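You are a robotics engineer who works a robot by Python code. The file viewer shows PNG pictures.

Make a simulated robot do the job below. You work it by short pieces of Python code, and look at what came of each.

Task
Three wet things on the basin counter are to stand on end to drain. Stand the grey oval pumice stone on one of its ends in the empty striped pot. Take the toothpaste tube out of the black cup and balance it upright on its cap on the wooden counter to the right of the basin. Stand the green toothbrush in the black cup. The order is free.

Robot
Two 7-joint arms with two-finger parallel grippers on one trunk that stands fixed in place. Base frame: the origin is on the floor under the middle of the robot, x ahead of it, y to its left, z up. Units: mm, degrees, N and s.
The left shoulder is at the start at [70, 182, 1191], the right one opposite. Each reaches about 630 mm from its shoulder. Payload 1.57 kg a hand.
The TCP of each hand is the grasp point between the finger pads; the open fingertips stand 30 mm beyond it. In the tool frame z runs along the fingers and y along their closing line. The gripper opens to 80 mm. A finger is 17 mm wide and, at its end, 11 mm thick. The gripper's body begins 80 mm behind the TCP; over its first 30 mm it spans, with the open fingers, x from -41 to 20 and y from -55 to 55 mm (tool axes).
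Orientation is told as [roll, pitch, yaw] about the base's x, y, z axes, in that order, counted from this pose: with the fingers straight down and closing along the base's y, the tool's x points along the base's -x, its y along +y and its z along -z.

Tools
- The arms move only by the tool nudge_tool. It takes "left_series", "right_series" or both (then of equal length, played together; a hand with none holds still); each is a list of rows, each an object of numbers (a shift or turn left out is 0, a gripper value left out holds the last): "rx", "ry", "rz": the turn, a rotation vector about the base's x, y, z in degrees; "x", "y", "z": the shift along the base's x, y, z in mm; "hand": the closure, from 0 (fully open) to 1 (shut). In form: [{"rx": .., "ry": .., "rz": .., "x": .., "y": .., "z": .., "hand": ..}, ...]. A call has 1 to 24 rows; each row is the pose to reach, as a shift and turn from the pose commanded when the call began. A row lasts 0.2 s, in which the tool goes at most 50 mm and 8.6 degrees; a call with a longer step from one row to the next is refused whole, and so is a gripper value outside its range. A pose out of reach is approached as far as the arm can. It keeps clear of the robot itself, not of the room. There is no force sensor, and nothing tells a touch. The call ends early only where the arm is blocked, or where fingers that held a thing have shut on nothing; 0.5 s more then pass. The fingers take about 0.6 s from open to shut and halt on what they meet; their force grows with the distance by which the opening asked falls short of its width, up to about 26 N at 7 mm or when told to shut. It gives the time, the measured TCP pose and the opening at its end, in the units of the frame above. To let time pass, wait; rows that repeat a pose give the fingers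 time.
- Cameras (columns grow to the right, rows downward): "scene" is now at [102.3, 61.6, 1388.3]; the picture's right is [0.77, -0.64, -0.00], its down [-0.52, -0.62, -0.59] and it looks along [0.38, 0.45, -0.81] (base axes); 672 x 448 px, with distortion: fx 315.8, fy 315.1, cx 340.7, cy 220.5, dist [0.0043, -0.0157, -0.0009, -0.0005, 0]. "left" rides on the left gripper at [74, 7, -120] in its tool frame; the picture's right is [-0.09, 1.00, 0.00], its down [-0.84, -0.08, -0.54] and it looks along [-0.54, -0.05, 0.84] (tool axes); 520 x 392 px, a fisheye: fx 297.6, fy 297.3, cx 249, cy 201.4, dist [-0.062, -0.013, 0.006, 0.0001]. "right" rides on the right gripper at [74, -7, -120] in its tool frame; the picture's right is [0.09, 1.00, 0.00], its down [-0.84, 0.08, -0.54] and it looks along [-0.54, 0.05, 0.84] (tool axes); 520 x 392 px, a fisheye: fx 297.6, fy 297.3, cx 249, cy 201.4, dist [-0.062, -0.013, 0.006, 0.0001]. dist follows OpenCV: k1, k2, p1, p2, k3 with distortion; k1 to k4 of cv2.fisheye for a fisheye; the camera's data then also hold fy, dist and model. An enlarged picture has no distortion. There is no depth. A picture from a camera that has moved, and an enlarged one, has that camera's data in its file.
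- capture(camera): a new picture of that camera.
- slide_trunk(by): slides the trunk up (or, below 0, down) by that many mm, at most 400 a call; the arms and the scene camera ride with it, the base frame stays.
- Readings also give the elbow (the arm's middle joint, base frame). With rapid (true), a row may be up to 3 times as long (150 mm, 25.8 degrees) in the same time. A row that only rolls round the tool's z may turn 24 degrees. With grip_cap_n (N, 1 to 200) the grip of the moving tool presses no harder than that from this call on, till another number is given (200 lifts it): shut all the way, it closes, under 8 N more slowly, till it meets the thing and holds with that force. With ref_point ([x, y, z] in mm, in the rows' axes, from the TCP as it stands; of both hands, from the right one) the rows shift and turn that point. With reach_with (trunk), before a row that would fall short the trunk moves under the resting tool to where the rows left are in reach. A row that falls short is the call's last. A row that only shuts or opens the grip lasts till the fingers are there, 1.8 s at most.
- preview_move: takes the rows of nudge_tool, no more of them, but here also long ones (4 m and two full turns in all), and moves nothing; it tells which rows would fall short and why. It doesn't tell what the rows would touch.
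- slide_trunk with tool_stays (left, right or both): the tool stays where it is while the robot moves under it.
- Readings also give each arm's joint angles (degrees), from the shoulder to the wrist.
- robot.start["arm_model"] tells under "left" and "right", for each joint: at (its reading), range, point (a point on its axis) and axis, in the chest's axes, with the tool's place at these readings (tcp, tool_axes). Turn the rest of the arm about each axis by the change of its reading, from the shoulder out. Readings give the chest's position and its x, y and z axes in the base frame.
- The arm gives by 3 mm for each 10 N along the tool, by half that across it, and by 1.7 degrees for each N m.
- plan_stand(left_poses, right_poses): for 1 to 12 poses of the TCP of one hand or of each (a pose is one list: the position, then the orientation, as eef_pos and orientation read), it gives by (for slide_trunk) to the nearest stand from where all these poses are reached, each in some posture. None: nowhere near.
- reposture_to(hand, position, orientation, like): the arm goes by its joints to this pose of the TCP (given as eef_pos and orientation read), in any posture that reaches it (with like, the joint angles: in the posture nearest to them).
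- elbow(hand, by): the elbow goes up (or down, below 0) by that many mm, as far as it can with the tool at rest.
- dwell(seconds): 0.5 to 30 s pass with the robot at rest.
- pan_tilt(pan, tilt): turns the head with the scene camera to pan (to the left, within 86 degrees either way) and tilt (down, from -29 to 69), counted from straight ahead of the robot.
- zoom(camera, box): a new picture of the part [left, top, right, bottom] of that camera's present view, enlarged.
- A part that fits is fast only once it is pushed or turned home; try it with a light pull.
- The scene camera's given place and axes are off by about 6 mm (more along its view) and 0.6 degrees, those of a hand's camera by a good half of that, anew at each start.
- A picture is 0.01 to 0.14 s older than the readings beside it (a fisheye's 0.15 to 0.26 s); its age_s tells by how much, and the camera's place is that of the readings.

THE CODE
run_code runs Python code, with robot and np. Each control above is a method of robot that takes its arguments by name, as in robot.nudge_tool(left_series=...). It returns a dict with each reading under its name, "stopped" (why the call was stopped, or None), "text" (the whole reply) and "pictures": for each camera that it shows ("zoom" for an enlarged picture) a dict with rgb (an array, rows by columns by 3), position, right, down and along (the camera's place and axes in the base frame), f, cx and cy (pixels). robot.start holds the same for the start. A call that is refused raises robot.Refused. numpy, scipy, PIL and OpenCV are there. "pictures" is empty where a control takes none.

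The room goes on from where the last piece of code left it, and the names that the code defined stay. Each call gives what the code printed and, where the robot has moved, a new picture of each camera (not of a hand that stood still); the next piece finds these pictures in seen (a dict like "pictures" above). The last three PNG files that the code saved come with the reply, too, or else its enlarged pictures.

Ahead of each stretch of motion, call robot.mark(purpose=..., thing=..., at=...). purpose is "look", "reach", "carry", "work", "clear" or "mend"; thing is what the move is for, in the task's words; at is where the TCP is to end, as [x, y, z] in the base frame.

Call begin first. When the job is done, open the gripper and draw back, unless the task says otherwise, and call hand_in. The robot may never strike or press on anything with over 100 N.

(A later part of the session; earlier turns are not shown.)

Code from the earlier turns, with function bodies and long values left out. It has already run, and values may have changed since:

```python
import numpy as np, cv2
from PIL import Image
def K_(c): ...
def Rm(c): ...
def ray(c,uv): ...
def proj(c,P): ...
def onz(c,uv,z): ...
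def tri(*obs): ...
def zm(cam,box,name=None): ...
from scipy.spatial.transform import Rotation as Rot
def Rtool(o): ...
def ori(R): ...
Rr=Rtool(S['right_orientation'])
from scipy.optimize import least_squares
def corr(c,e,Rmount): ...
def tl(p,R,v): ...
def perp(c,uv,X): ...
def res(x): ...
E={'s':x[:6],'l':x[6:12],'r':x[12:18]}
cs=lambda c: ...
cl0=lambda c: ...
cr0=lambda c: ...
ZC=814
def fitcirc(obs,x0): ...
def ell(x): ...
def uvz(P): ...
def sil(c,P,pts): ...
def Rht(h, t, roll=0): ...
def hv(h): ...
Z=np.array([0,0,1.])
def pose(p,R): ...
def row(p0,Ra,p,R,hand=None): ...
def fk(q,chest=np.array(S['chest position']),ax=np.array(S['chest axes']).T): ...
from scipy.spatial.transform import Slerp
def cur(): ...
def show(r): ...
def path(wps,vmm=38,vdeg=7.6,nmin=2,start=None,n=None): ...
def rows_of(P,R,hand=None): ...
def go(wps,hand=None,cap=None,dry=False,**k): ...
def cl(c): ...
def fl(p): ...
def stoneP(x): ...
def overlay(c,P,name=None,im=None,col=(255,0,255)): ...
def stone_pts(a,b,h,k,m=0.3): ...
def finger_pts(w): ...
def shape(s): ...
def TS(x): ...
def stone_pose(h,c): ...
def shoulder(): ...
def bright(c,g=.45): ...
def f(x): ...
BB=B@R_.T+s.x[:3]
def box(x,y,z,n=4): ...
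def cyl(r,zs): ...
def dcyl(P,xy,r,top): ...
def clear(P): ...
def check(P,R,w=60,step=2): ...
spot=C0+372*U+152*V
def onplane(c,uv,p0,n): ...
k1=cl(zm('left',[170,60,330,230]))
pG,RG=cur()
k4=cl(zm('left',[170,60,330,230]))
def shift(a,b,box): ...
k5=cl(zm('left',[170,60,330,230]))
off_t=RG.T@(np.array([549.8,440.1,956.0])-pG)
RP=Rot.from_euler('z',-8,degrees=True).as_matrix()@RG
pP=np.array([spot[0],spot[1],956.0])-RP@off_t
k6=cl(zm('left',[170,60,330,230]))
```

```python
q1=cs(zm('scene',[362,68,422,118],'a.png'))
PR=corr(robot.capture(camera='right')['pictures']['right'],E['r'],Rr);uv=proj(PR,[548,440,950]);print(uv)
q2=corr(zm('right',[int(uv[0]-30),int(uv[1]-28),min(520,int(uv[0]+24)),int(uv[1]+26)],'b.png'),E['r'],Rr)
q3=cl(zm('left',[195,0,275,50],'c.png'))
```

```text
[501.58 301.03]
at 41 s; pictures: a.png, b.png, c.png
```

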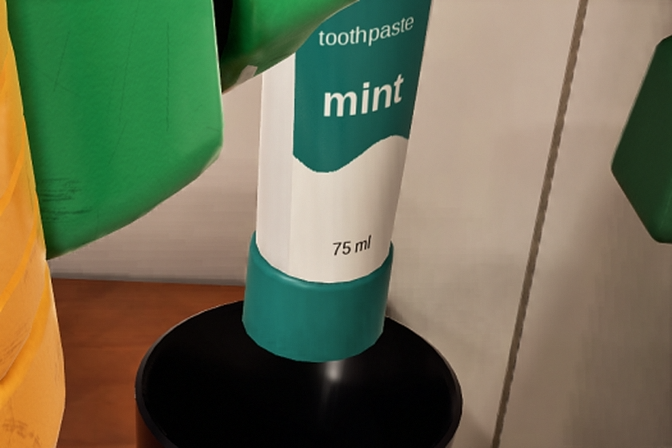

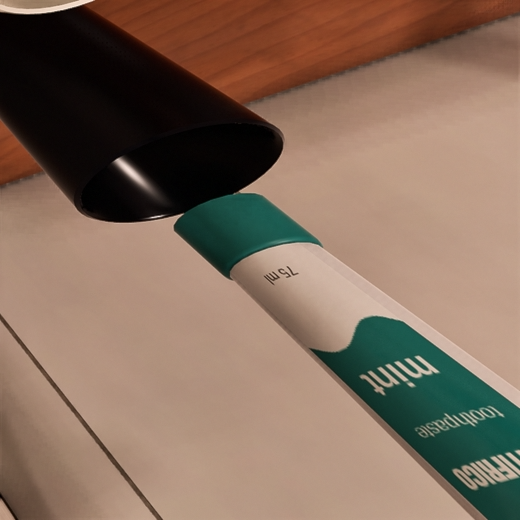

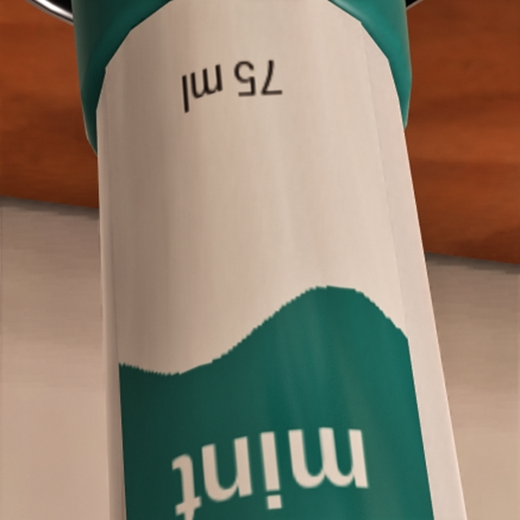

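```python
t=np.linspace(0,2*np.pi,60,endpoint=False)
def capP(x): return np.vstack([np.c_[x[0]+x[3]*np.cos(t),x[1]+x[3]*np.sin(t),np.full(60,x[2]+h)] for h in(0,x[4])])
ob=[(q1,[(250,250),(246,290),(243,321),(256,343),(285,358),(315,362),(350,358),(372,346),(383,331),(389,290),(393,258)]),
(q2,[(174,226),(185,212),(210,199),(240,193),(262,195),(290,218),(320,243),(200,252),(227,277)]),
(q3,[(73,5),(79,70),(85,130),(407,5),(411,85)])]
s=least_squares(lambda x:np.concatenate([sil(c,capP(x),p) for c,p in ob]),[548,440,938,16,22]);print(s.x,np.abs(s.fun).max())
p,R=cur();print('top',p+R@off_t)
print('75',tri((q1,(347,248)),(q2,(285,274)),(q3,(245,78))))
for c,pts in[(q1,[(136,387),(165,333),(205,310),(240,301),(400,323),(440,355),(462,405)]),(q2,[(75,202),(100,219),(150,221),(283,140),(265,172),(240,122),(180,131),(115,158)])]:
    P=onz(c,pts,921.5);print('cup rim',least_squares(lambda x:np.hypot(P[:,0]-x[0],P[:,1]-x[1])-x[2],[547,439,38]).x)
capx=s.x
```

```text
[548.73 439.24 939.31  15.99 309.28] 1.2391023450093293
top [ 547.66  439.72 1073.7 ]
75 (array([541.86, 425.92, 967.94]), [0.5, 0.6, 0.6])
cup rim [547.9  439.72  38.58]
cup rim [548.   439.69  37.89]
at 41 s; pictures: none, as the robot has not moved
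```

```python
p,R=cur();cap_t=R.T@(capx[:3]-p)
RP=Rot.from_euler('z',-8,degrees=True).as_matrix()@R;Rm_=Rot.from_euler('z',-4,degrees=True).as_matrix()@R
pP=np.array([spot[0],spot[1],ZC])-RP@cap_t;d=(pP-p)*[1,1,0];print(pP)
wps=[(p+.5*d,Rm_),(p+.88*d-30*Z,RP),(pP+30*Z,RP),(pP+6*Z,RP,1.4)]
go(wps,vmm=17)
k7=cl(zm('left',[170,60,330,230]));print('slip',shift(k6,k7,(140,185,350,320)))
p,R=cur();cb=p+R@cap_t;print(cb)
PS=cs(robot.capture(camera='scene')['pictures']['scene']);uv=proj(PS,cb)
q1=cs(zm('scene',[int(uv[0]-36),int(uv[1]-36),int(uv[0]+36),int(uv[1]+16)]));overlay(q1,capP([*cb,16,21]),'a.png')
uv=proj(PR,cb);print(uv)
q2=corr(zm('right',[min(470,int(uv[0]-30)),int(uv[1]-24),min(520,int(uv[0]+24)),int(uv[1]+30)]),E['r'],Rr);overlay(q2,capP([*cb,16,21]),'b.png')
q3=cl(zm('left',[195,0,275,50],'c.png'))
```

```text
[476.14 525.27 953.19]
14 rows; every row is in reach
stopped: None t 43.7 pos [474.8, 525.4, 959.4] ori [0.0, -58.0, 56.2] w 44.6 
 q [79.1, 67.3, -89.8, 73.6, 29.3, -61.1, 84.7] elbow [172.4, 375.8, 1110.5] chest [4.0, 3.2, 1129.0]
slip ((0.0001401679928392241, 0.5137188217290145), 0.8799425792301633)
[482.41 535.02 820.19]
[510.16 222.97]
at 44 s; pictures: scene, left, a.png, b.png, c.png
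```

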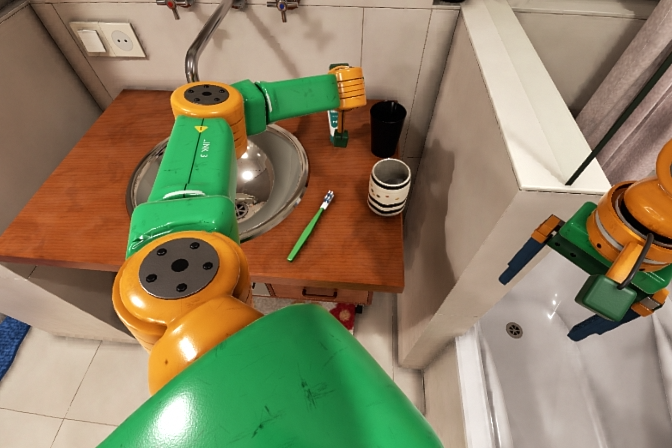

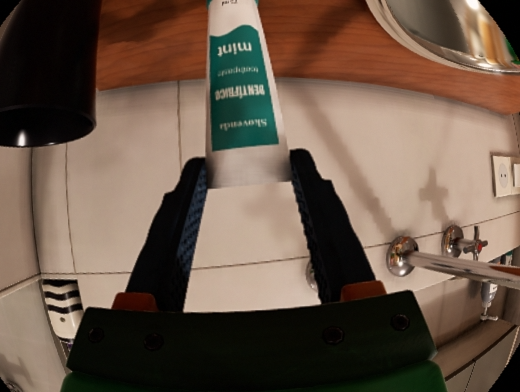

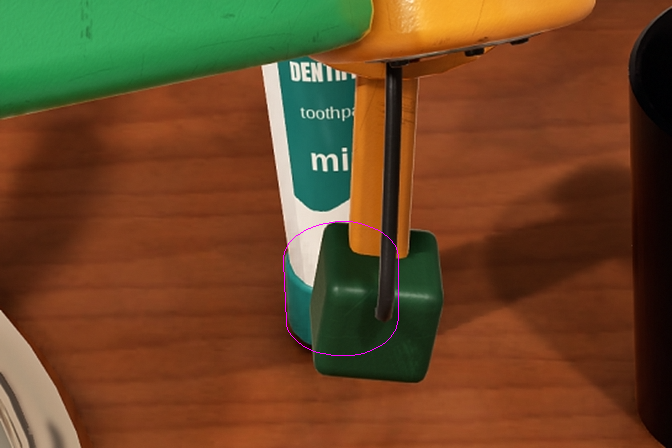

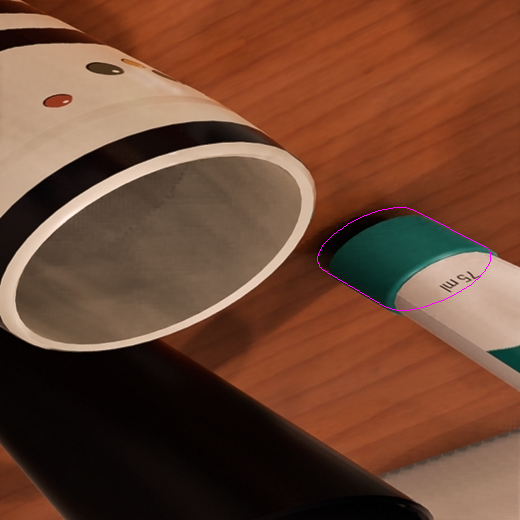

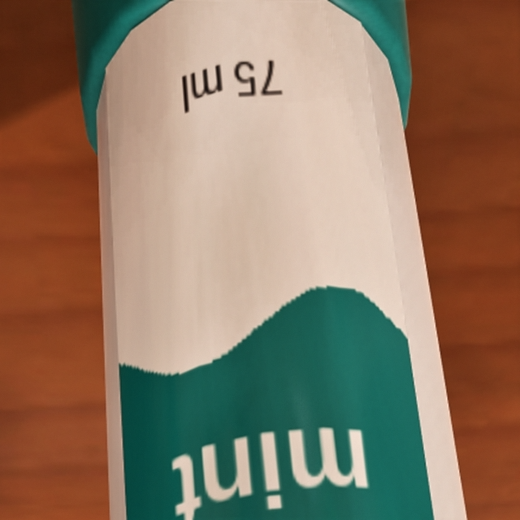

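```python
show(robot.nudge_tool(left_series=[{'z':-3},{'z':-5.5},{'z':-7}]))
k8=cl(zm('left',[170,60,330,230]));print('slip',shift(k7,k8,(140,185,350,320)))
q2b=corr(zm('right',[470,198,520,252],'a.png'),E['r'],Rr)
q1b=cs(zm('scene',[300,105,372,157],'b.png'))
A=cv2.cvtColor(q2['rgb'],cv2.COLOR_RGB2GRAY)[258:300,425:490];m=cv2.matchTemplate(cv2.cvtColor(q2b['rgb'],cv2.COLOR_RGB2GRAY),A,cv2.TM_CCOEFF_NORMED);loc=cv2.minMaxLoc(m)[3]
print('moved px',loc[0]-425,loc[1]-258,'per 7mm',proj(q2b,cb+[-9,-12,23])-proj(q2,cb+[-9,-12,30]))
```

```text
stopped: None t 44.6 pos [476.1, 525.4, 954.3] ori [0.1, -58.3, 56.1] w 44.6 
 q [78.1, 66.5, -90.0, 72.3, 28.6, -60.1, 85.6] elbow [176.8, 373.4, 1109.5] chest [1.1, 0.5, 1129.7]
slip ((0.017960816125935253, 0.5071652548337369), 0.9311420304621525)
moved px -29 -14 per 7mm [-28.   -17.31]
at 45 s; pictures: scene, left, a.png, b.png
```

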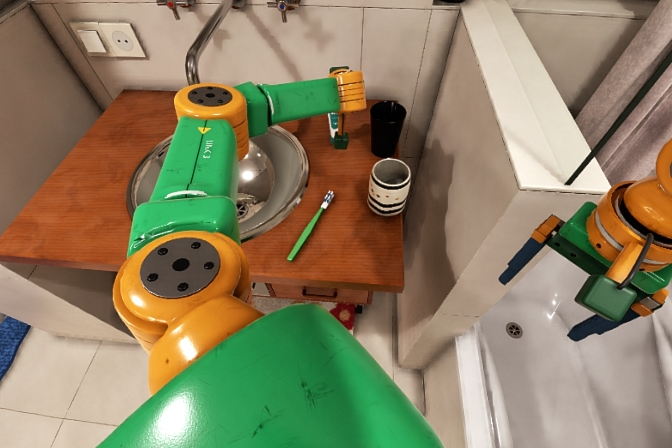

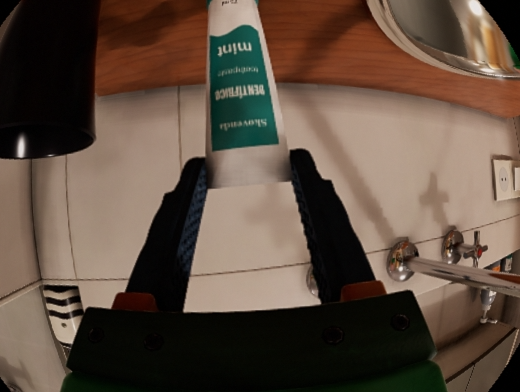

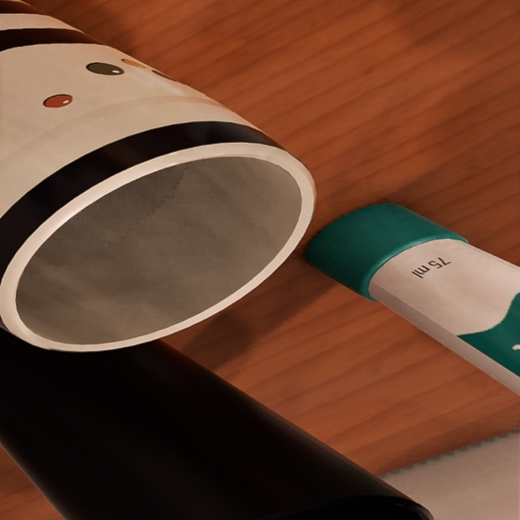

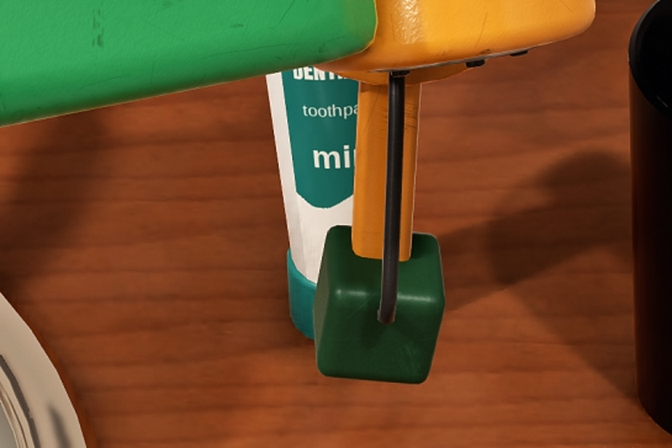

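```python
p,R=cur();TUBE={'xy':(p+R@cap_t)[:2],'top':950};print(TUBE)
back=p-42*R[:,2]+6*Z
robot.mark(purpose='clear',thing='toothpaste tube',at=fl(back))
P,RR=path([(back,R)],vmm=18);rows=[{'hand':0.18}]+rows_of(P,RR)
show(robot.nudge_tool(left_series=rows))
k9=cl(zm('left',[170,0,330,190],'a.png'))
```

```text
{'xy': array([484.01, 535.69]), 'top': 950}
stopped: None t 46.8 pos [455.2, 496.3, 979.4] ori [0.3, -58.2, 55.9] w 65.8 
 q [80.7, 72.6, -88.0, 89.8, 28.3, -72.4, 87.2] elbow [157.1, 384.5, 1115.0] chest [3.5, 2.5, 1131.0]
at 47 s; pictures: scene, left, a.png
```

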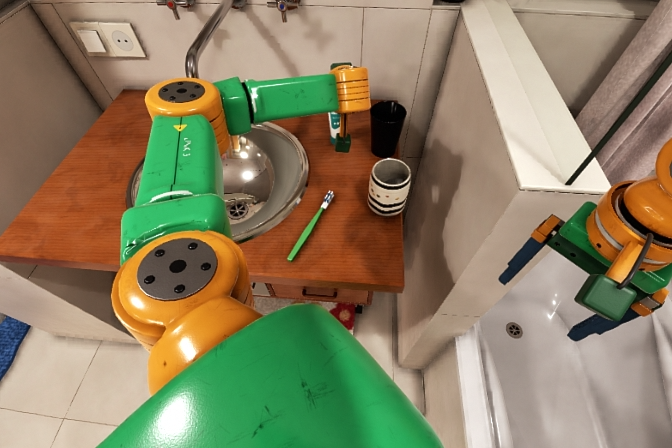

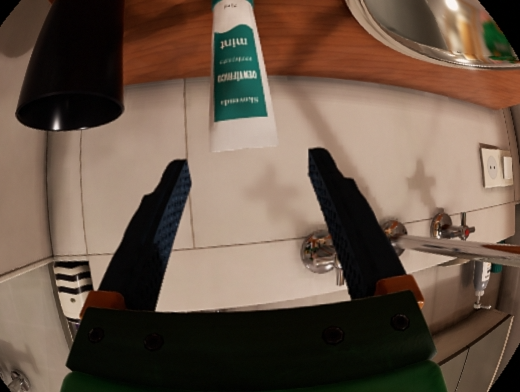

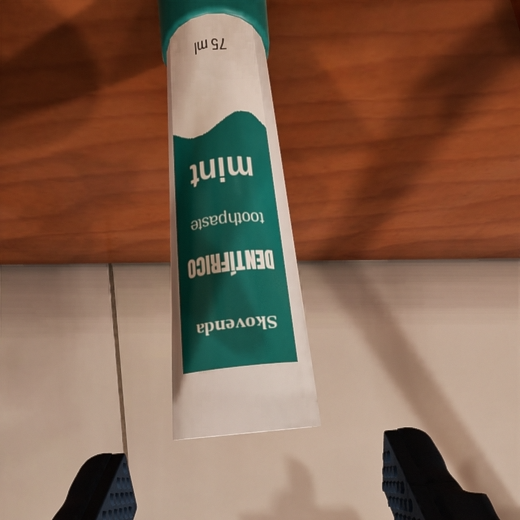

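```python
BE=np.array([202.9,334.0,ZC+4.8]);hB=np.degrees(np.arctan2(389.2-334.0,323.6-202.9));print(hB)
RB=Rht(hB,-5);tipB=BE+121*hv(hB);tipB[2]=ZC+2;pB=tipB-30*RB[:,2]
p,R=cur();sl=Slerp([0,1],Rot.from_matrix([R,RB]))
wpsB=[([420,462,970],sl(.25).as_matrix()),([345,408,925],sl(.8).as_matrix()),(pB+22*Z,RB)]
P,RR=path(wpsB,vmm=30);check(P,RR,60);go(wpsB,vmm=30,dry=True)
# brush frame: x toward head, z bristles
RBr=Rot.from_euler('z',hB,degrees=True).as_matrix();RB_t=RB.T@RBr;be_t=RB.T@(BE-pB)
def brush_pose(h,lean,end):
    Rw=(Rot.from_euler('z',h,degrees=True)*Rot.from_euler('y',-(90-lean),degrees=True)).as_matrix();R=Rw@RB_t.T
    return np.array(end)-R@be_t,R
for h in (5,10,15,20):
    p_,R_=brush_pose(h,10,np.array([547.5,439.5,821.5])+13*hv(h));print(h);check([p_],[R_],24)
    print(robot.preview_move(left_series=[row(*cur(),p_,R_)])['text'])
```

```text
24.57614534476789
pot cup tube wall glass counter tap | fingers | reach
0 [447. 488. 978.] [ 52.  90. 102. 175. 227. 141. 179.] [112.  43.  24. 139.] 326
2 [418. 461. 969.] [ 90. 114. 126. 182. 236. 165. 176.] [ 86.  52.  56. 125.] 311
4 [388. 438. 956.] [ 82. 133. 144. 190. 244. 181. 172.] [ 57.  80.  94. 109.] 310
6 [358. 417. 937.] [ 74. 145. 135. 196. 250. 170. 170.] [ 44. 122. 132.  89.] 320
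8 [331. 397. 903.] [ 51. 133. 126. 199. 253. 142. 172.] [ 44. 164. 168.  57.] 331
10 [315. 385. 868.] [ 37. 130. 129. 199. 253. 108. 176.] [ 51. 181. 180.  23.] 340
11 rows; every row is in reach
5
pot cup tube wall glass counter tap | fingers | reach
0 [555. 440. 948.] [ 48.  32.  17. 124. 178.  63. 171.] [ 85.  10.  50. 118.] 393
every row is in reach
10
pot cup tube wall glass counter tap | fingers | reach
0 [555. 441. 948.] [ 46.  32.  21. 117. 171.  63. 188.] [ 84.  10.  54. 118.] 384
every row is in reach
15
pot cup tube wall glass counter tap | fingers | reach
0 [555. 442. 948.] [ 37.  32.  26. 111. 165.  63. 207.] [ 83.  10.  57. 118.] 377
every row is in reach
20
pot cup tube wall glass counter tap | fingers | reach
0 [555. 442. 948.] [ 24.  32.  31. 106. 160.  63. 226.] [ 83.  10.  60. 118.] 373
every row is in reach
at 47 s; pictures: scene
```

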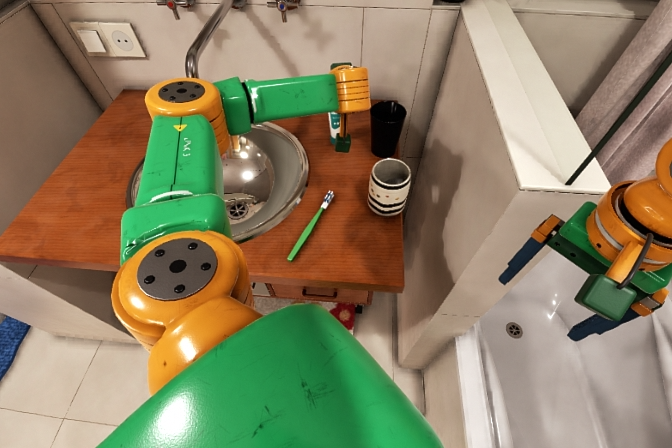

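```python
robot.mark(purpose='reach',thing='green toothbrush',at=fl(pB))
go(wpsB,vmm=30,hand=[.18,.4,.66,.66])
b1=cl(zm('left',[160,0,330,190]))
im=b1['rgb'].copy()
for X in([323.6,389.2,823.5],[*tipB[:2],823.5],[*(BE+78*hv(hB))[:2],823.5]):
    q=proj(b1,X);print(q);cv2.circle(im,(int(round(q[0])),int(round(q[1]))),2,(255,0,255),-1)
Image.fromarray(im).save('a.png')
b2=cs(zm('scene',[290,90,440,240],'b.png'))
```

```text
11 rows; every row is in reach
stopped: None t 49.4 pos [318.0, 384.9, 869.5] ori [-0.4, 5.2, 24.8] w 27.0 
 q [75.1, 79.0, -85.2, 85.5, 90.9, -84.0, 30.9] elbow [130.7, 396.7, 1115.1] chest [3.2, 2.6, 1131.0]
[278.56 484.38]
[275.33 447.17]
[261.61 289.11]
at 49 s; pictures: scene, left, a.png, b.png
```

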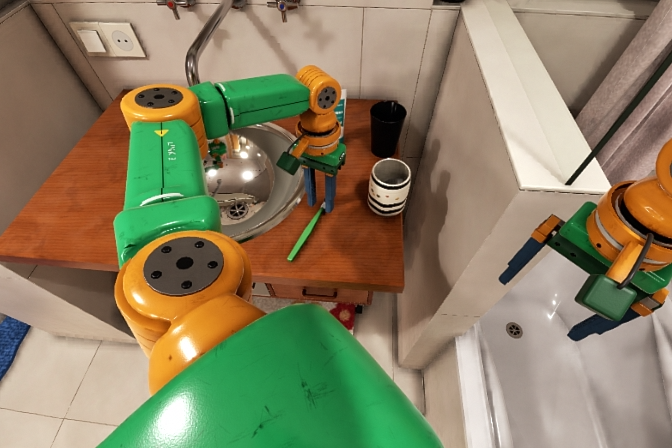

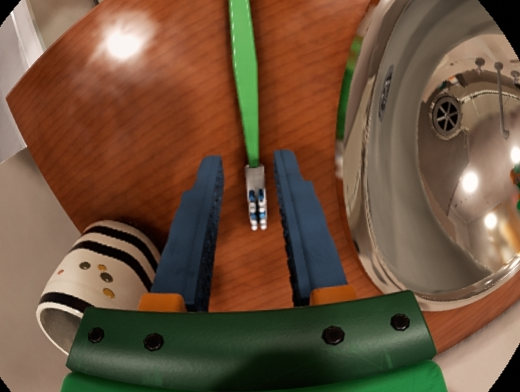

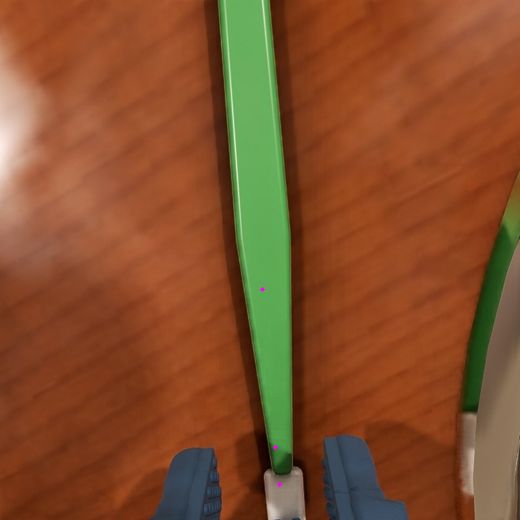

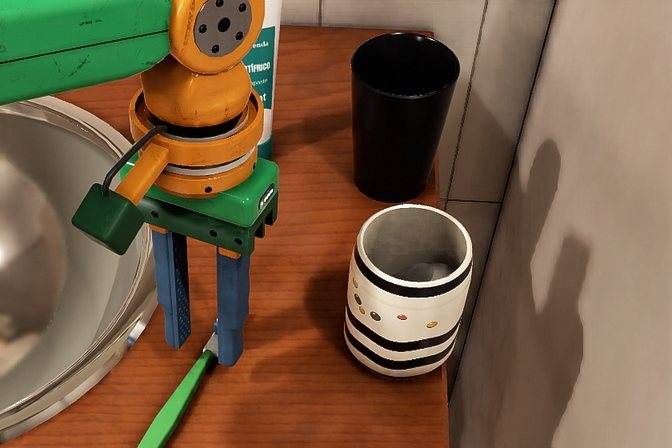

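```python
J=onz(b1,(282,473),823.5);Wd=onz(b1,(263,240),823.5);print(J,Wd)
tipB=J-11.5*hv(hB);tipB[2]=ZC+2.2;pB=tipB-30*RB[:,2];print(pB)
P,RR=path([(pB,RB)],vmm=10);rows=rows_of(P,RR)
show(robot.nudge_tool(left_series=rows))
b3=cs(zm('scene',[285,175,360,235],'b.png'))
b1=cl(zm('left',[200,100,300,210],'a.png'))
```

```text
[319.8  388.94 823.5 ] [262.9  363.02 823.5 ]
[311.72 385.24 846.09]
stopped: None t 50.5 pos [309.7, 384.6, 845.7] ori [0.3, 5.0, 24.4] w 27.0 
 q [71.3, 79.3, -86.9, 86.5, 89.7, -78.8, 31.2] elbow [128.2, 393.5, 1111.2] chest [3.1, 2.4, 1129.9]
at 51 s; pictures: scene, left, b.png, a.png
```

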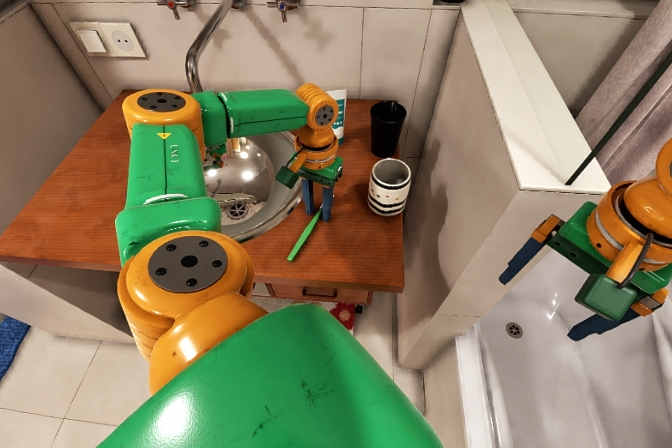

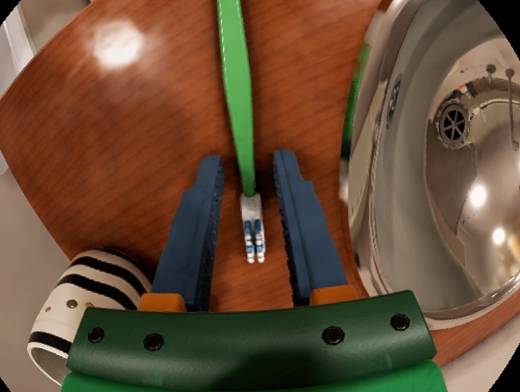

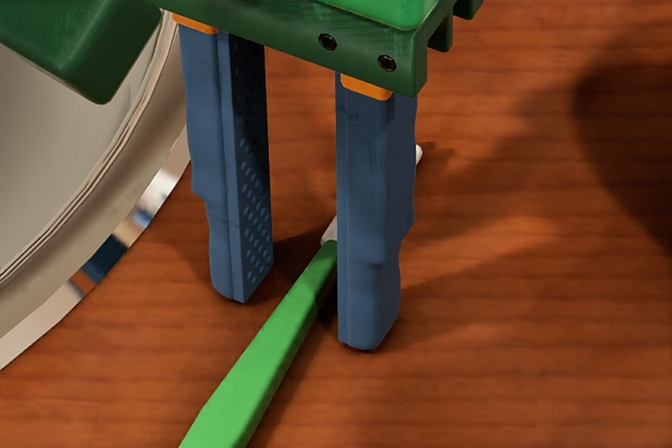

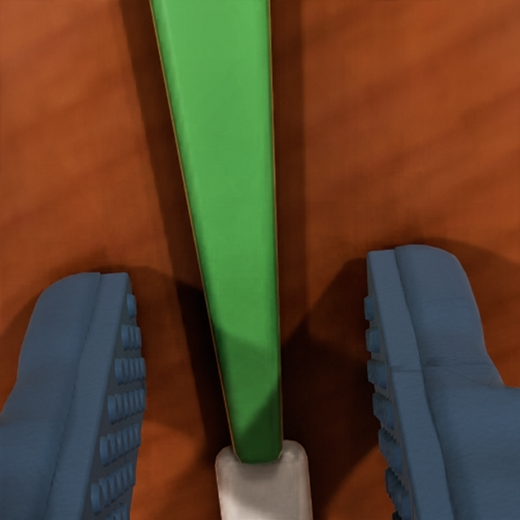

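```python
pG,RG=cur();J=onz(b1,(257,461),823.5);print(J,RG.T@(J-pG))
show(robot.nudge_tool(left_series=[{'hand':1.0}],grip_cap_n=25))
b4=cl(zm('left',[160,0,340,280],'a.png'))
RB_t=RG.T@RBr;be_t=RG.T@(BE-pG)
hC=19;endC=np.array([547.6,439.6,821.5])+12*hv(hC)
pC,RC=brush_pose(hC,10,endC)
robot.mark(purpose='carry',thing='green toothbrush',at=fl(pC))
go([(pG+45*Z,RG)],vmm=18)
b5=cl(zm('left',[160,0,340,280],'b.png'));print(shift(b4,b5,(200,300,320,480)))
b6=cs(zm('scene',[260,160,380,265],'c.png'))
```

```text
[322.11 389.14 823.5 ] [-15.06  -1.1   20.96]
stopped: None t 51.4 pos [309.2, 385.1, 845.7] ori [0.3, 5.0, 24.4] w 7.9 
 q [71.2, 79.4, -86.9, 86.5, 89.8, -78.8, 31.1] elbow [128.2, 390.6, 1111.2] chest [3.2, 2.4, 1129.9]
4 rows; every row is in reach
stopped: None t 52.4 pos [310.5, 384.4, 890.4] ori [0.3, 5.0, 24.4] w 7.9 
 q [76.6, 82.0, -82.2, 90.2, 90.5, -88.8, 32.4] elbow [121.0, 393.1, 1120.2] chest [3.3, 2.6, 1129.9]
((-0.19601258786622822, -0.02434462889110023), 0.8425241883595784)
at 52 s; pictures: scene, left, a.png, b.png, c.png
```

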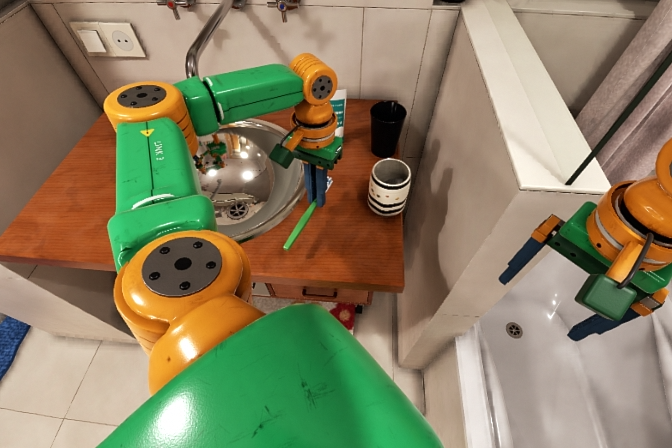

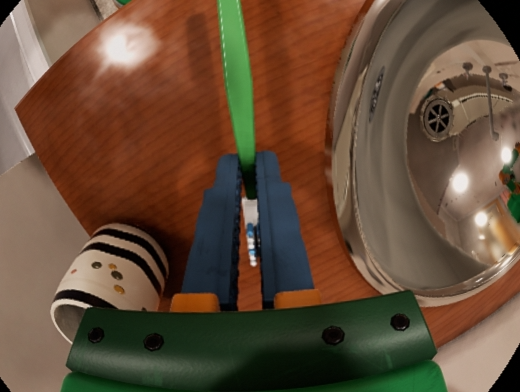

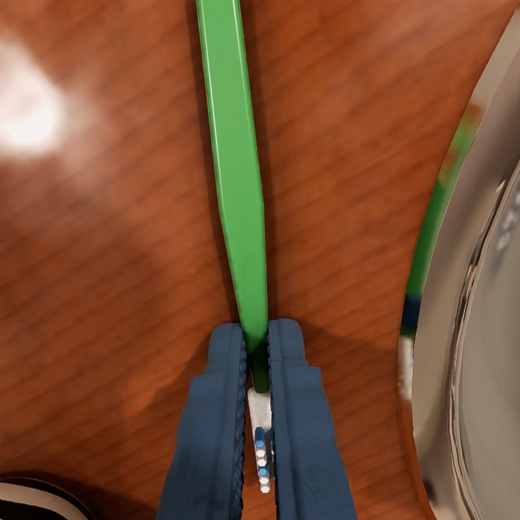

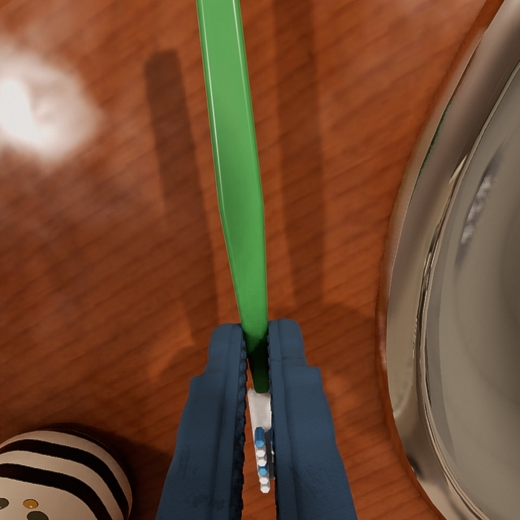

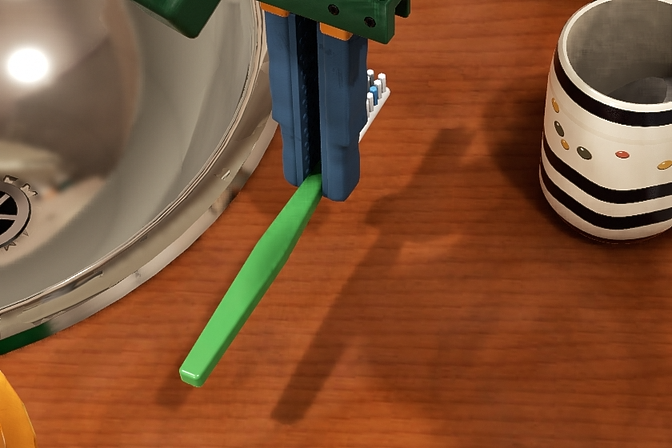

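```python
p,R=cur();print('end px',proj(b6,p+R@(be_t+RB_t@[0,0,4.7])))
BP=np.array([be_t+RB_t@[s_,0,0] for s_ in np.linspace(0,178,19)])
pU,_=brush_pose(hC,10,np.array([547.6,439.6,936])+8*hv(hC))
sl=Slerp([0,1],Rot.from_matrix([R,RC]));w0=p-210*R[:,2];w1=pU-210*RC[:,2];print(w0,w1)
wpsC=[]
for s_,up in((.2,22),(.4,36),(.6,38),(.8,26),(1,0)):
    r=sl(s_).as_matrix();wpsC.append((w0+(w1-w0)*s_+up*Z+210*r[:,2],r))
P,RR=path(wpsC,vmm=28,vdeg=7);check(P,RR,8)
for p_,r_ in zip(P,RR): print(clear(BP@r_.T+p_)[[0,1,2,5]].round(0),(p_+r_@be_t).round(0))
go(wpsC,vmm=28,vdeg=7,dry=True)
```

```text
end px [191.4  369.08]
[ 327.62  390.96 1099.6 ] [ 357.58  374.64 1111.39]
pot cup tube wall glass counter tap | fingers | reach
0 [323. 388. 896.] [ 50. 135. 129. 197. 251. 136. 176.] [ 68. 178. 179.  51.] 333
2 [371. 403. 918.] [ 58. 127. 115. 181. 235. 156. 182.] [ 46. 125. 133.  73.] 334
4 [418. 416. 946.] [ 78. 129. 111. 165. 219. 178. 192.] [ 50.  70.  89. 101.] 336
6 [465. 428. 979.] [102. 126. 102. 148. 202. 186. 204.] [ 84.  41.  63. 136.] 339
8 [ 505.  437. 1012.] [ 92. 127. 102. 132. 185. 182. 214.] [126.  65.  72. 173.] 341
10 [ 535.  441. 1042.] [ 81. 129. 110. 121. 171. 176. 219.] [157. 100. 105. 208.] 343
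12 [ 549.  442. 1057.] [ 78. 108. 110. 114. 164. 172. 221.] [166. 119. 121. 227.] 346
[ 71. 131. 139.  48.] [218. 339. 862.]
[ 68. 105. 118.  46.] [244. 348. 860.]
[64. 78. 98. 45.] [274. 358. 859.]
[61. 53. 83. 47.] [305. 368. 861.]
[57. 42. 73. 51.] [336. 379. 865.]
[54. 46. 74. 57.] [369. 389. 871.]
[51. 45. 78. 65.] [402. 400. 879.]
[57. 38. 81. 74.] [435. 410. 888.]
[72. 24. 81. 84.] [467. 419. 898.]
[93.  7. 83. 95.] [497. 428. 909.]
[114.  -1.  86. 107.] [525. 435. 921.]
[132.   9.  91. 117.] [545. 440. 931.]
[141.  14.  94. 122.] [555. 442. 936.]
13 rows; every row is in reach
at 52 s; pictures: scene
```

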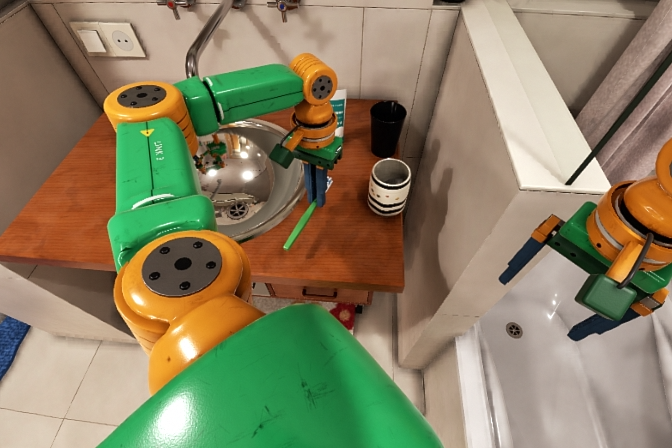

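```python
wpsC=[]
for s_,up in((.2,36),(.4,62),(.6,76),(.8,66),(.92,38),(1,2)):
    r=sl(s_).as_matrix();wpsC.append((w0+(w1-w0)*s_+up*Z+210*r[:,2],r))
P,RR=path(wpsC,vmm=28,vdeg=7)
cc=np.array([clear(BP@r_.T+p_)[[0,1,2,5]] for p_,r_ in zip(P,RR)]);print(cc.round(0).T)
if cc.min()>14:
    go(wpsC,vmm=28,vdeg=7)
    p,R=cur();e=p+R@be_t;print(e)
    c1=cs(zm('scene',[335,20,470,130],'a.png'));c2=corr(zm('right',[466,255,520,335],'b.png'),E['r'],Rr);c3=cl(zm('left',[160,0,340,280],'c.png'))
    print(proj(c1,e),proj(c2,e),shift(b5,c3,(200,300,320,480)))
```

```text
[[ 71.  68.  65.  62.  59.  56.  53.  51.  59.  78. 100. 121. 135. 142.]
 [132. 109.  85.  64.  57.  65.  71.  70.  62.  46.  29.  29.  24.  16.]
 [140. 121. 103.  88.  78.  80.  88.  91.  91.  89.  85.  86.  91.  94.]
 [ 51.  54.  58.  64.  71.  80.  90. 102. 114. 128. 135. 137. 132. 124.]]
14 rows; every row is in reach
stopped: None t 55.5 pos [549.5, 443.5, 1060.0] ori [0.0, -75.1, 19.1] w 7.9 
 q [75.1, 73.5, -74.5, 83.6, 25.4, -32.2, 63.8] elbow [150.1, 385.3, 1116.8] chest [3.6, 2.3, 1130.5]
[556.04 443.48 938.97]
[287.03 335.35] [216.29 232.96] ((-0.49904436895480586, 1.2892846648762344), 0.2327883189254337)
at 56 s; pictures: scene, left, a.png, b.png, c.png
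```

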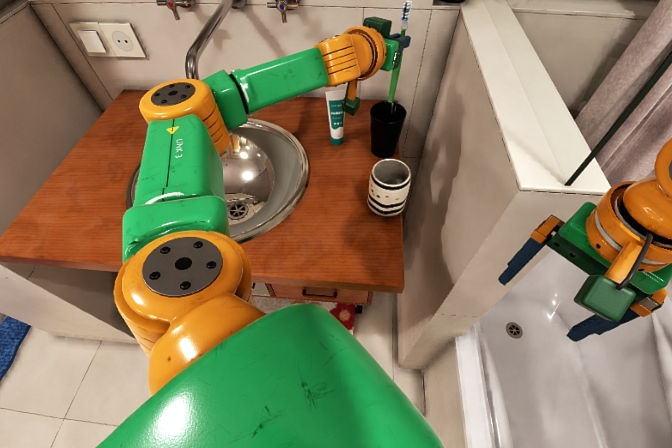

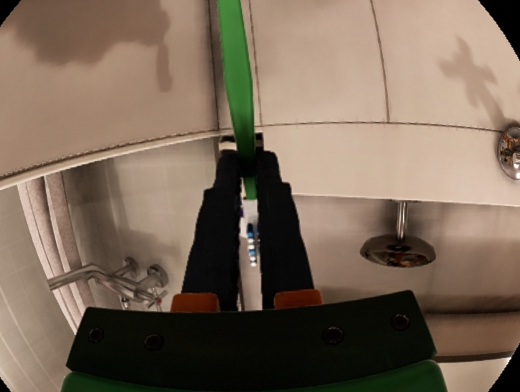

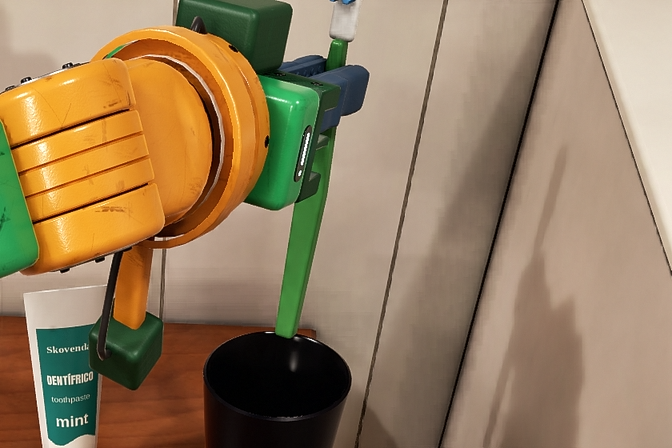

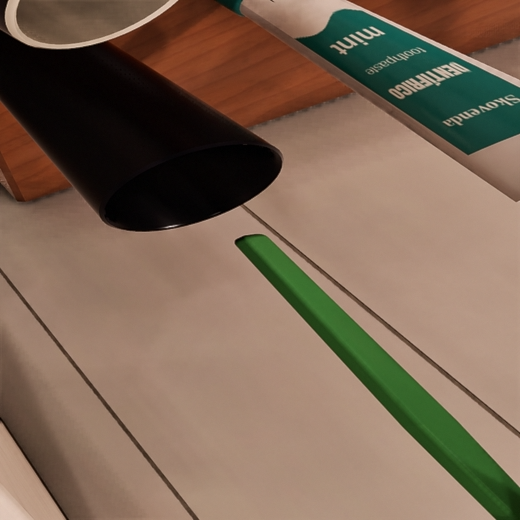

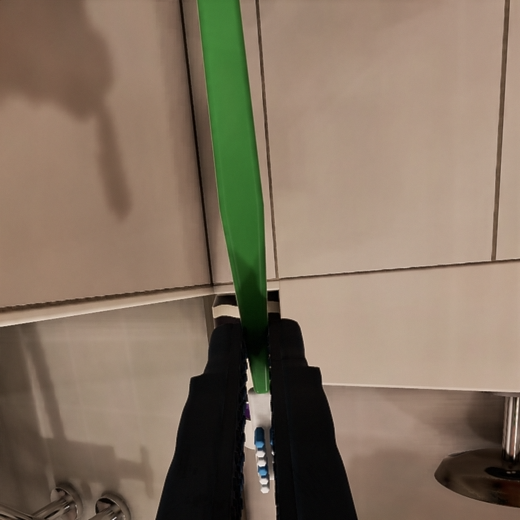

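```python
c1=cs(zm('scene',[355,70,430,130],'a.png'));c2=corr(zm('right',[466,255,520,335]),E['r'],Rr)
rimC=np.c_[547.6+38.5*np.cos(t),439.6+38.5*np.sin(t),np.full(60,921.5)]
Bw=np.array([p+R@(be_t+RB_t@[s_,y,z]) for s_,w_ in((0,5),(70,7),(132,3)) for y in(-w_,w_) for z in(-4.7,4.7)])
overlay(c2,rimC,'b.png',im=overlay(c2,Bw));overlay(c1,rimC,'a.png',im=overlay(c1,Bw))
print(proj(c1,e),proj(c2,e),c2['f'])
```

```text
[321.78 240.53] [216.29 232.96] 622.1
at 56 s; pictures: b.png, a.png
```

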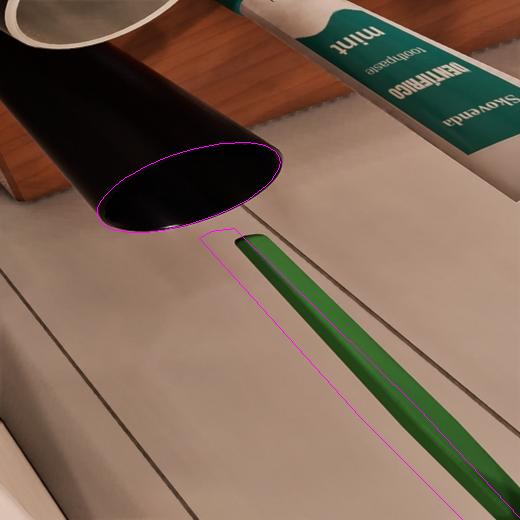

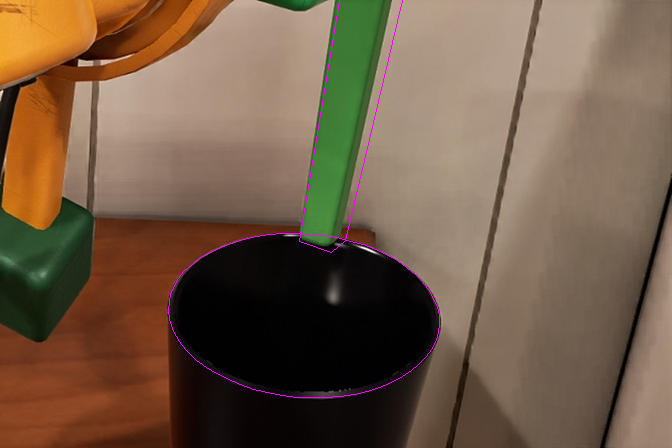

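```python
e2,er=tri((c1,(321,238)),(c2,(254,243)));print(e2,er,e2-e)
c4=cs(zm('scene',[375,0,435,50],'a.png'))
Jn=p+R@(be_t+RB_t@[132.7,0,0]);print(Jn,proj(c4,Jn),proj(c4,tl(p,R,(-8.5,-5,30))))
for uv in [(221,2),(241,195),(261,390)]:
    d=R.T@ray(c3,uv);o=R.T@(c3['position']-p);n=RB_t[:,2];X=o+d*((be_t+4.7*n-o)@n)/(d@n);print(RB_t.T@(X-be_t))
print(proj(c2,e+[-3,0,0])-proj(c2,e),proj(c2,e+[0,3,0])-proj(c2,e),proj(c2,e+[0,0,3])-proj(c2,e))
```

```text
[539.13 429.71 954.  ] [0.0, 0.0] [-16.91 -13.77  15.03]
[ 577.45  451.39 1069.7 ] [332.18 280.97] [344.24 328.35]
[18.74  0.24  4.7 ]
[64.44  0.32  4.7 ]
[131.62   0.37   4.7 ]
[ 4.87 -3.37] [5.62 0.31] [6.73 5.97]
at 56 s; pictures: a.png
```

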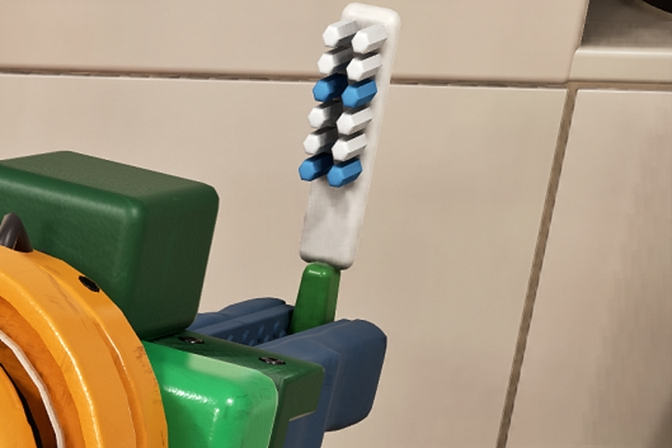

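```python
endC=np.array([547.6,439.6,823.0])+11*hv(hC)
pC,RC=brush_pose(hC,10,endC)
wps=[(pC+20*Z-1*hv(hC),RC),(pC,RC,1.8)]
P,RR=path(wps,vmm=20);check(P,RR,24,3)
go(wps,vmm=20)
p,R=cur();print(pC,p+R@be_t)
c1=cs(zm('scene',[335,60,450,165],'a.png'));c2=corr(zm('right',[455,220,520,330],'b.png'),E['r'],Rr);c5=cl(zm('left',[160,0,340,280]));Image.fromarray(bright(c5,.6)).save('c.png')
```

```text
pot cup tube wall glass counter tap | fingers | reach
0 [ 550.  443. 1047.] [ 70. 102. 106. 114. 165. 162. 219.] [156. 109. 108. 217.] 348
3 [550. 442. 986.] [ 29.  70.  51. 110. 164. 100. 221.] [105.  48.  67. 156.] 359
6 [552. 443. 948.] [ 27.  33.  30. 109. 163.  63. 221.] [ 81.  10.  58. 118.] 371
7 [552. 443. 944.] [ 28.  29.  30. 109. 163.  59. 221.] [ 80.   6.  58. 114.] 373
8 rows; every row is in reach
stopped: None t 57.5 pos [551.2, 442.1, 943.6] ori [1.3, -75.0, 17.8] w 7.9 
 q [52.0, 64.0, -69.0, 70.6, -15.1, -23.6, 101.0] elbow [164.3, 366.1, 1066.0] chest [1.6, 1.0, 1130.0]
[551.83 442.75 944.05] [557.31 442.68 822.55]
at 57 s; pictures: scene, left, a.png, b.png, c.png
```

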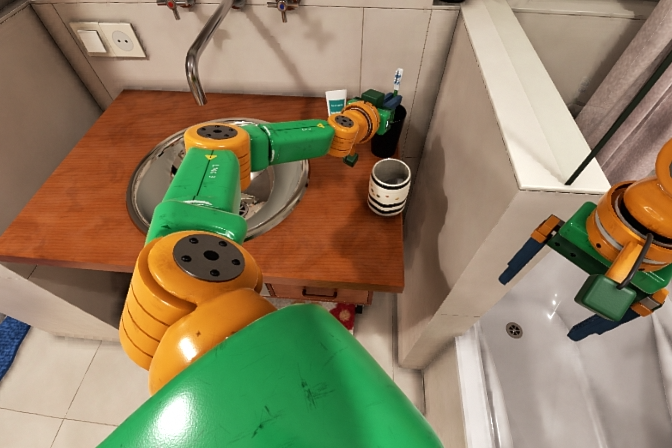

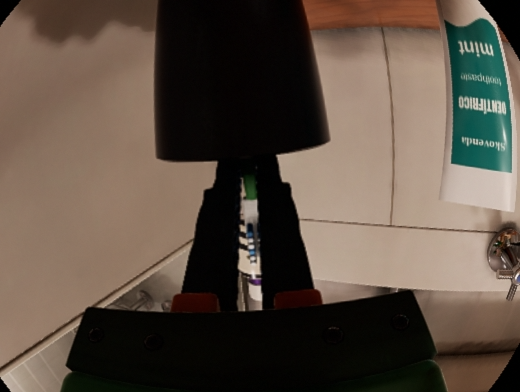

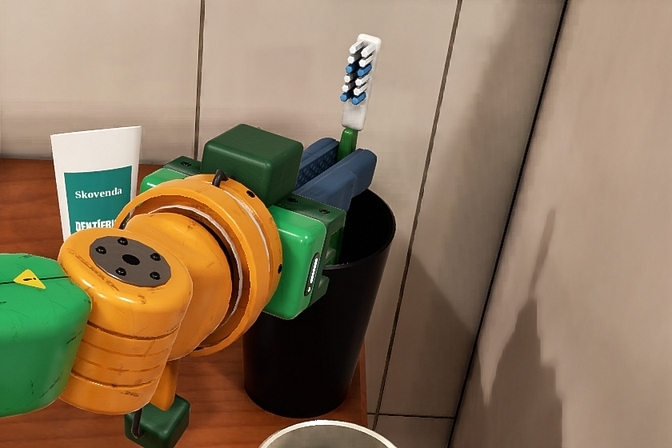

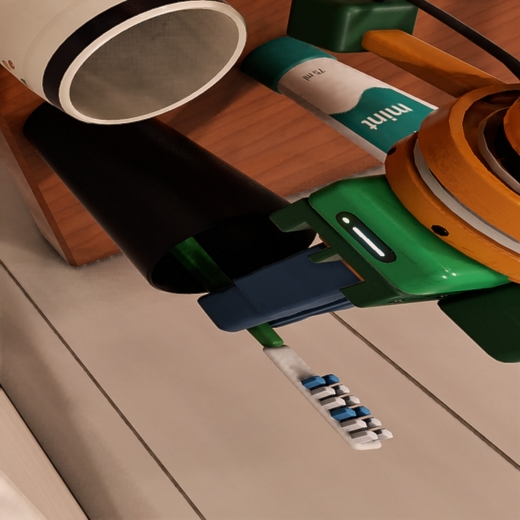

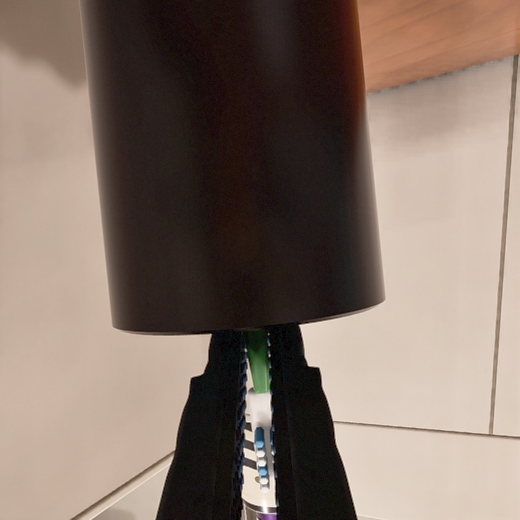

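```python
p,R=cur()
wps=[(p-22*R[:,2]+3*Z,R,1.5),(p-60*R[:,2]+30*Z,Rht(19,66)),(np.array([425,395,1035.]),Rht(19,36))]
P,RR=path(wps,vmm=26,vdeg=6.5);check(P,RR,30)
rows=[{'hand':0.63}]+rows_of(P,RR);pv=robot.preview_move(left_series=rows)['text'];print(pv)
robot.mark(purpose='clear',thing='green toothbrush',at=[425.,395.,1035.])
if 'every row' in pv:
    show(robot.nudge_tool(left_series=rows))
    f1=cs(zm('scene',[300,50,450,225],'a.png'));f2=corr(zm('right',[440,180,520,330],'b.png'),E['r'],Rr)
```

```text
pot cup tube wall glass counter tap | fingers | reach
0 [544. 439. 946.] [ 28.  35.  34. 113. 167.  61. 221.] [ 72.   8.  55. 116.] 366
2 [511. 428. 974.] [ 31.  82.  67. 127. 181. 101. 221.] [ 79.  33.  59. 141.] 325
4 [ 476.  415. 1006.] [ 83. 137. 116. 140. 194. 162. 213.] [ 96.  63.  74. 168.] 297
6 [ 443.  403. 1027.] [145. 181. 158. 153. 204. 218. 210.] [ 93.  97. 100. 186.] 297
8 [ 425.  395. 1035.] [159. 200. 176. 160. 208. 247. 209.] [ 93. 115. 115. 192.] 305
every row is in reach
stopped: None t 60.1 pos [425.1, 394.2, 1033.1] ori [0.1, -36.1, 19.2] w 29.9 
 q [82.0, 82.1, -61.8, 101.9, 70.9, -81.2, 36.9] elbow [118.9, 395.9, 1132.9] chest [2.3, 2.5, 1130.0]
at 60 s; pictures: scene, left, a.png, b.png
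```

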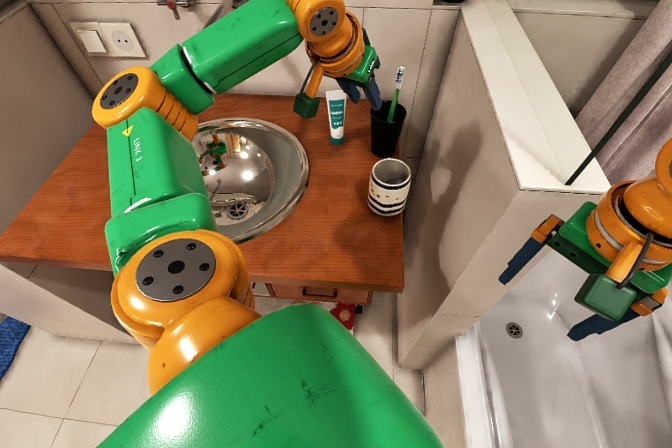

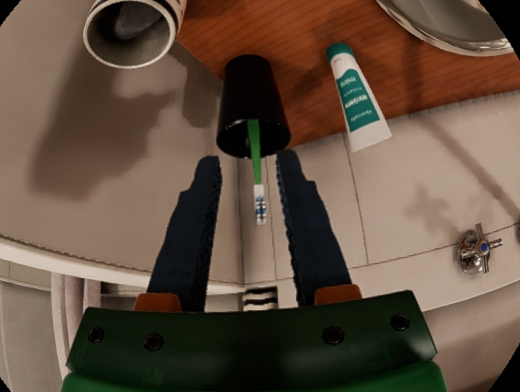

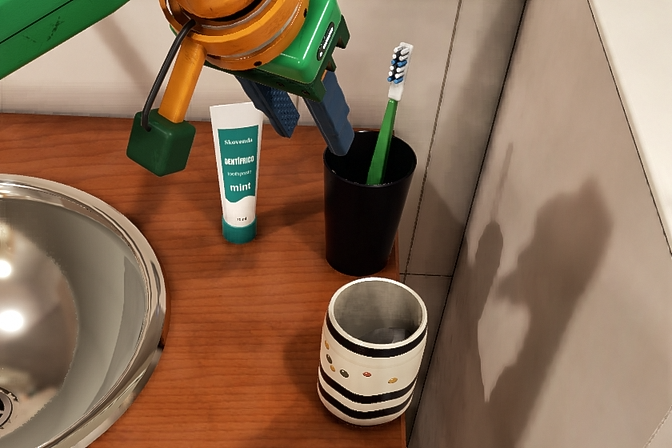

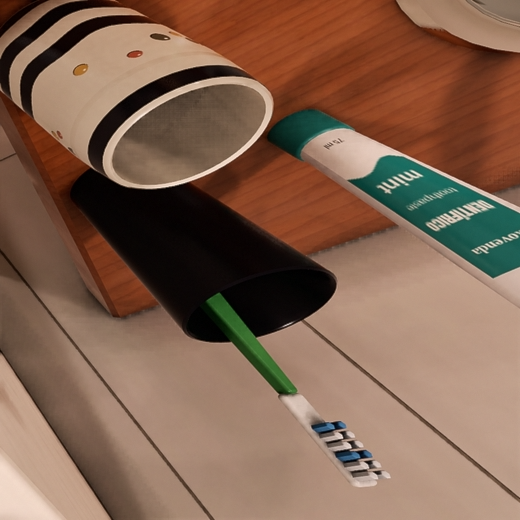

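```python
show(robot.dwell(seconds=1))
f3=cl(zm('left',[80,0,185,75]));Image.fromarray(bright(f3)).save('a.png')
f4=cs(zm('scene',[362,150,422,192]));overlay(f4,BB,'b.png',im=bright(f4))
overlay(f3,BB,'c.png',im=bright(f3))
f5=cs(zm('scene',[300,50,450,225]));print('brush',shift(f1,f5,(370,30,430,130)),'tube',shift(f1,f5,(210,130,266,250)))
print('brush neck',tri((f1,(394,100)),(f2,(290,393))))
```

```text
stopped: None t 61.1 pos [425.1, 394.0, 1033.5] ori [0.1, -36.1, 19.2] w 29.9 
 q [82.1, 82.1, -61.8, 102.0, 70.9, -81.3, 37.0] elbow [120.3, 394.6, 1132.2] chest [2.2, 2.5, 1130.1]
brush ((0.08532981761883462, -0.057486622215840555), 0.9950055340131124) tube ((0.011936024511136623, -0.0019454218077612495), 0.9984376214279069)
brush neck (array([580.42, 449.69, 955.86]), [0.0, 0.0])
at 61 s; pictures: scene, a.png, b.png, c.png
```

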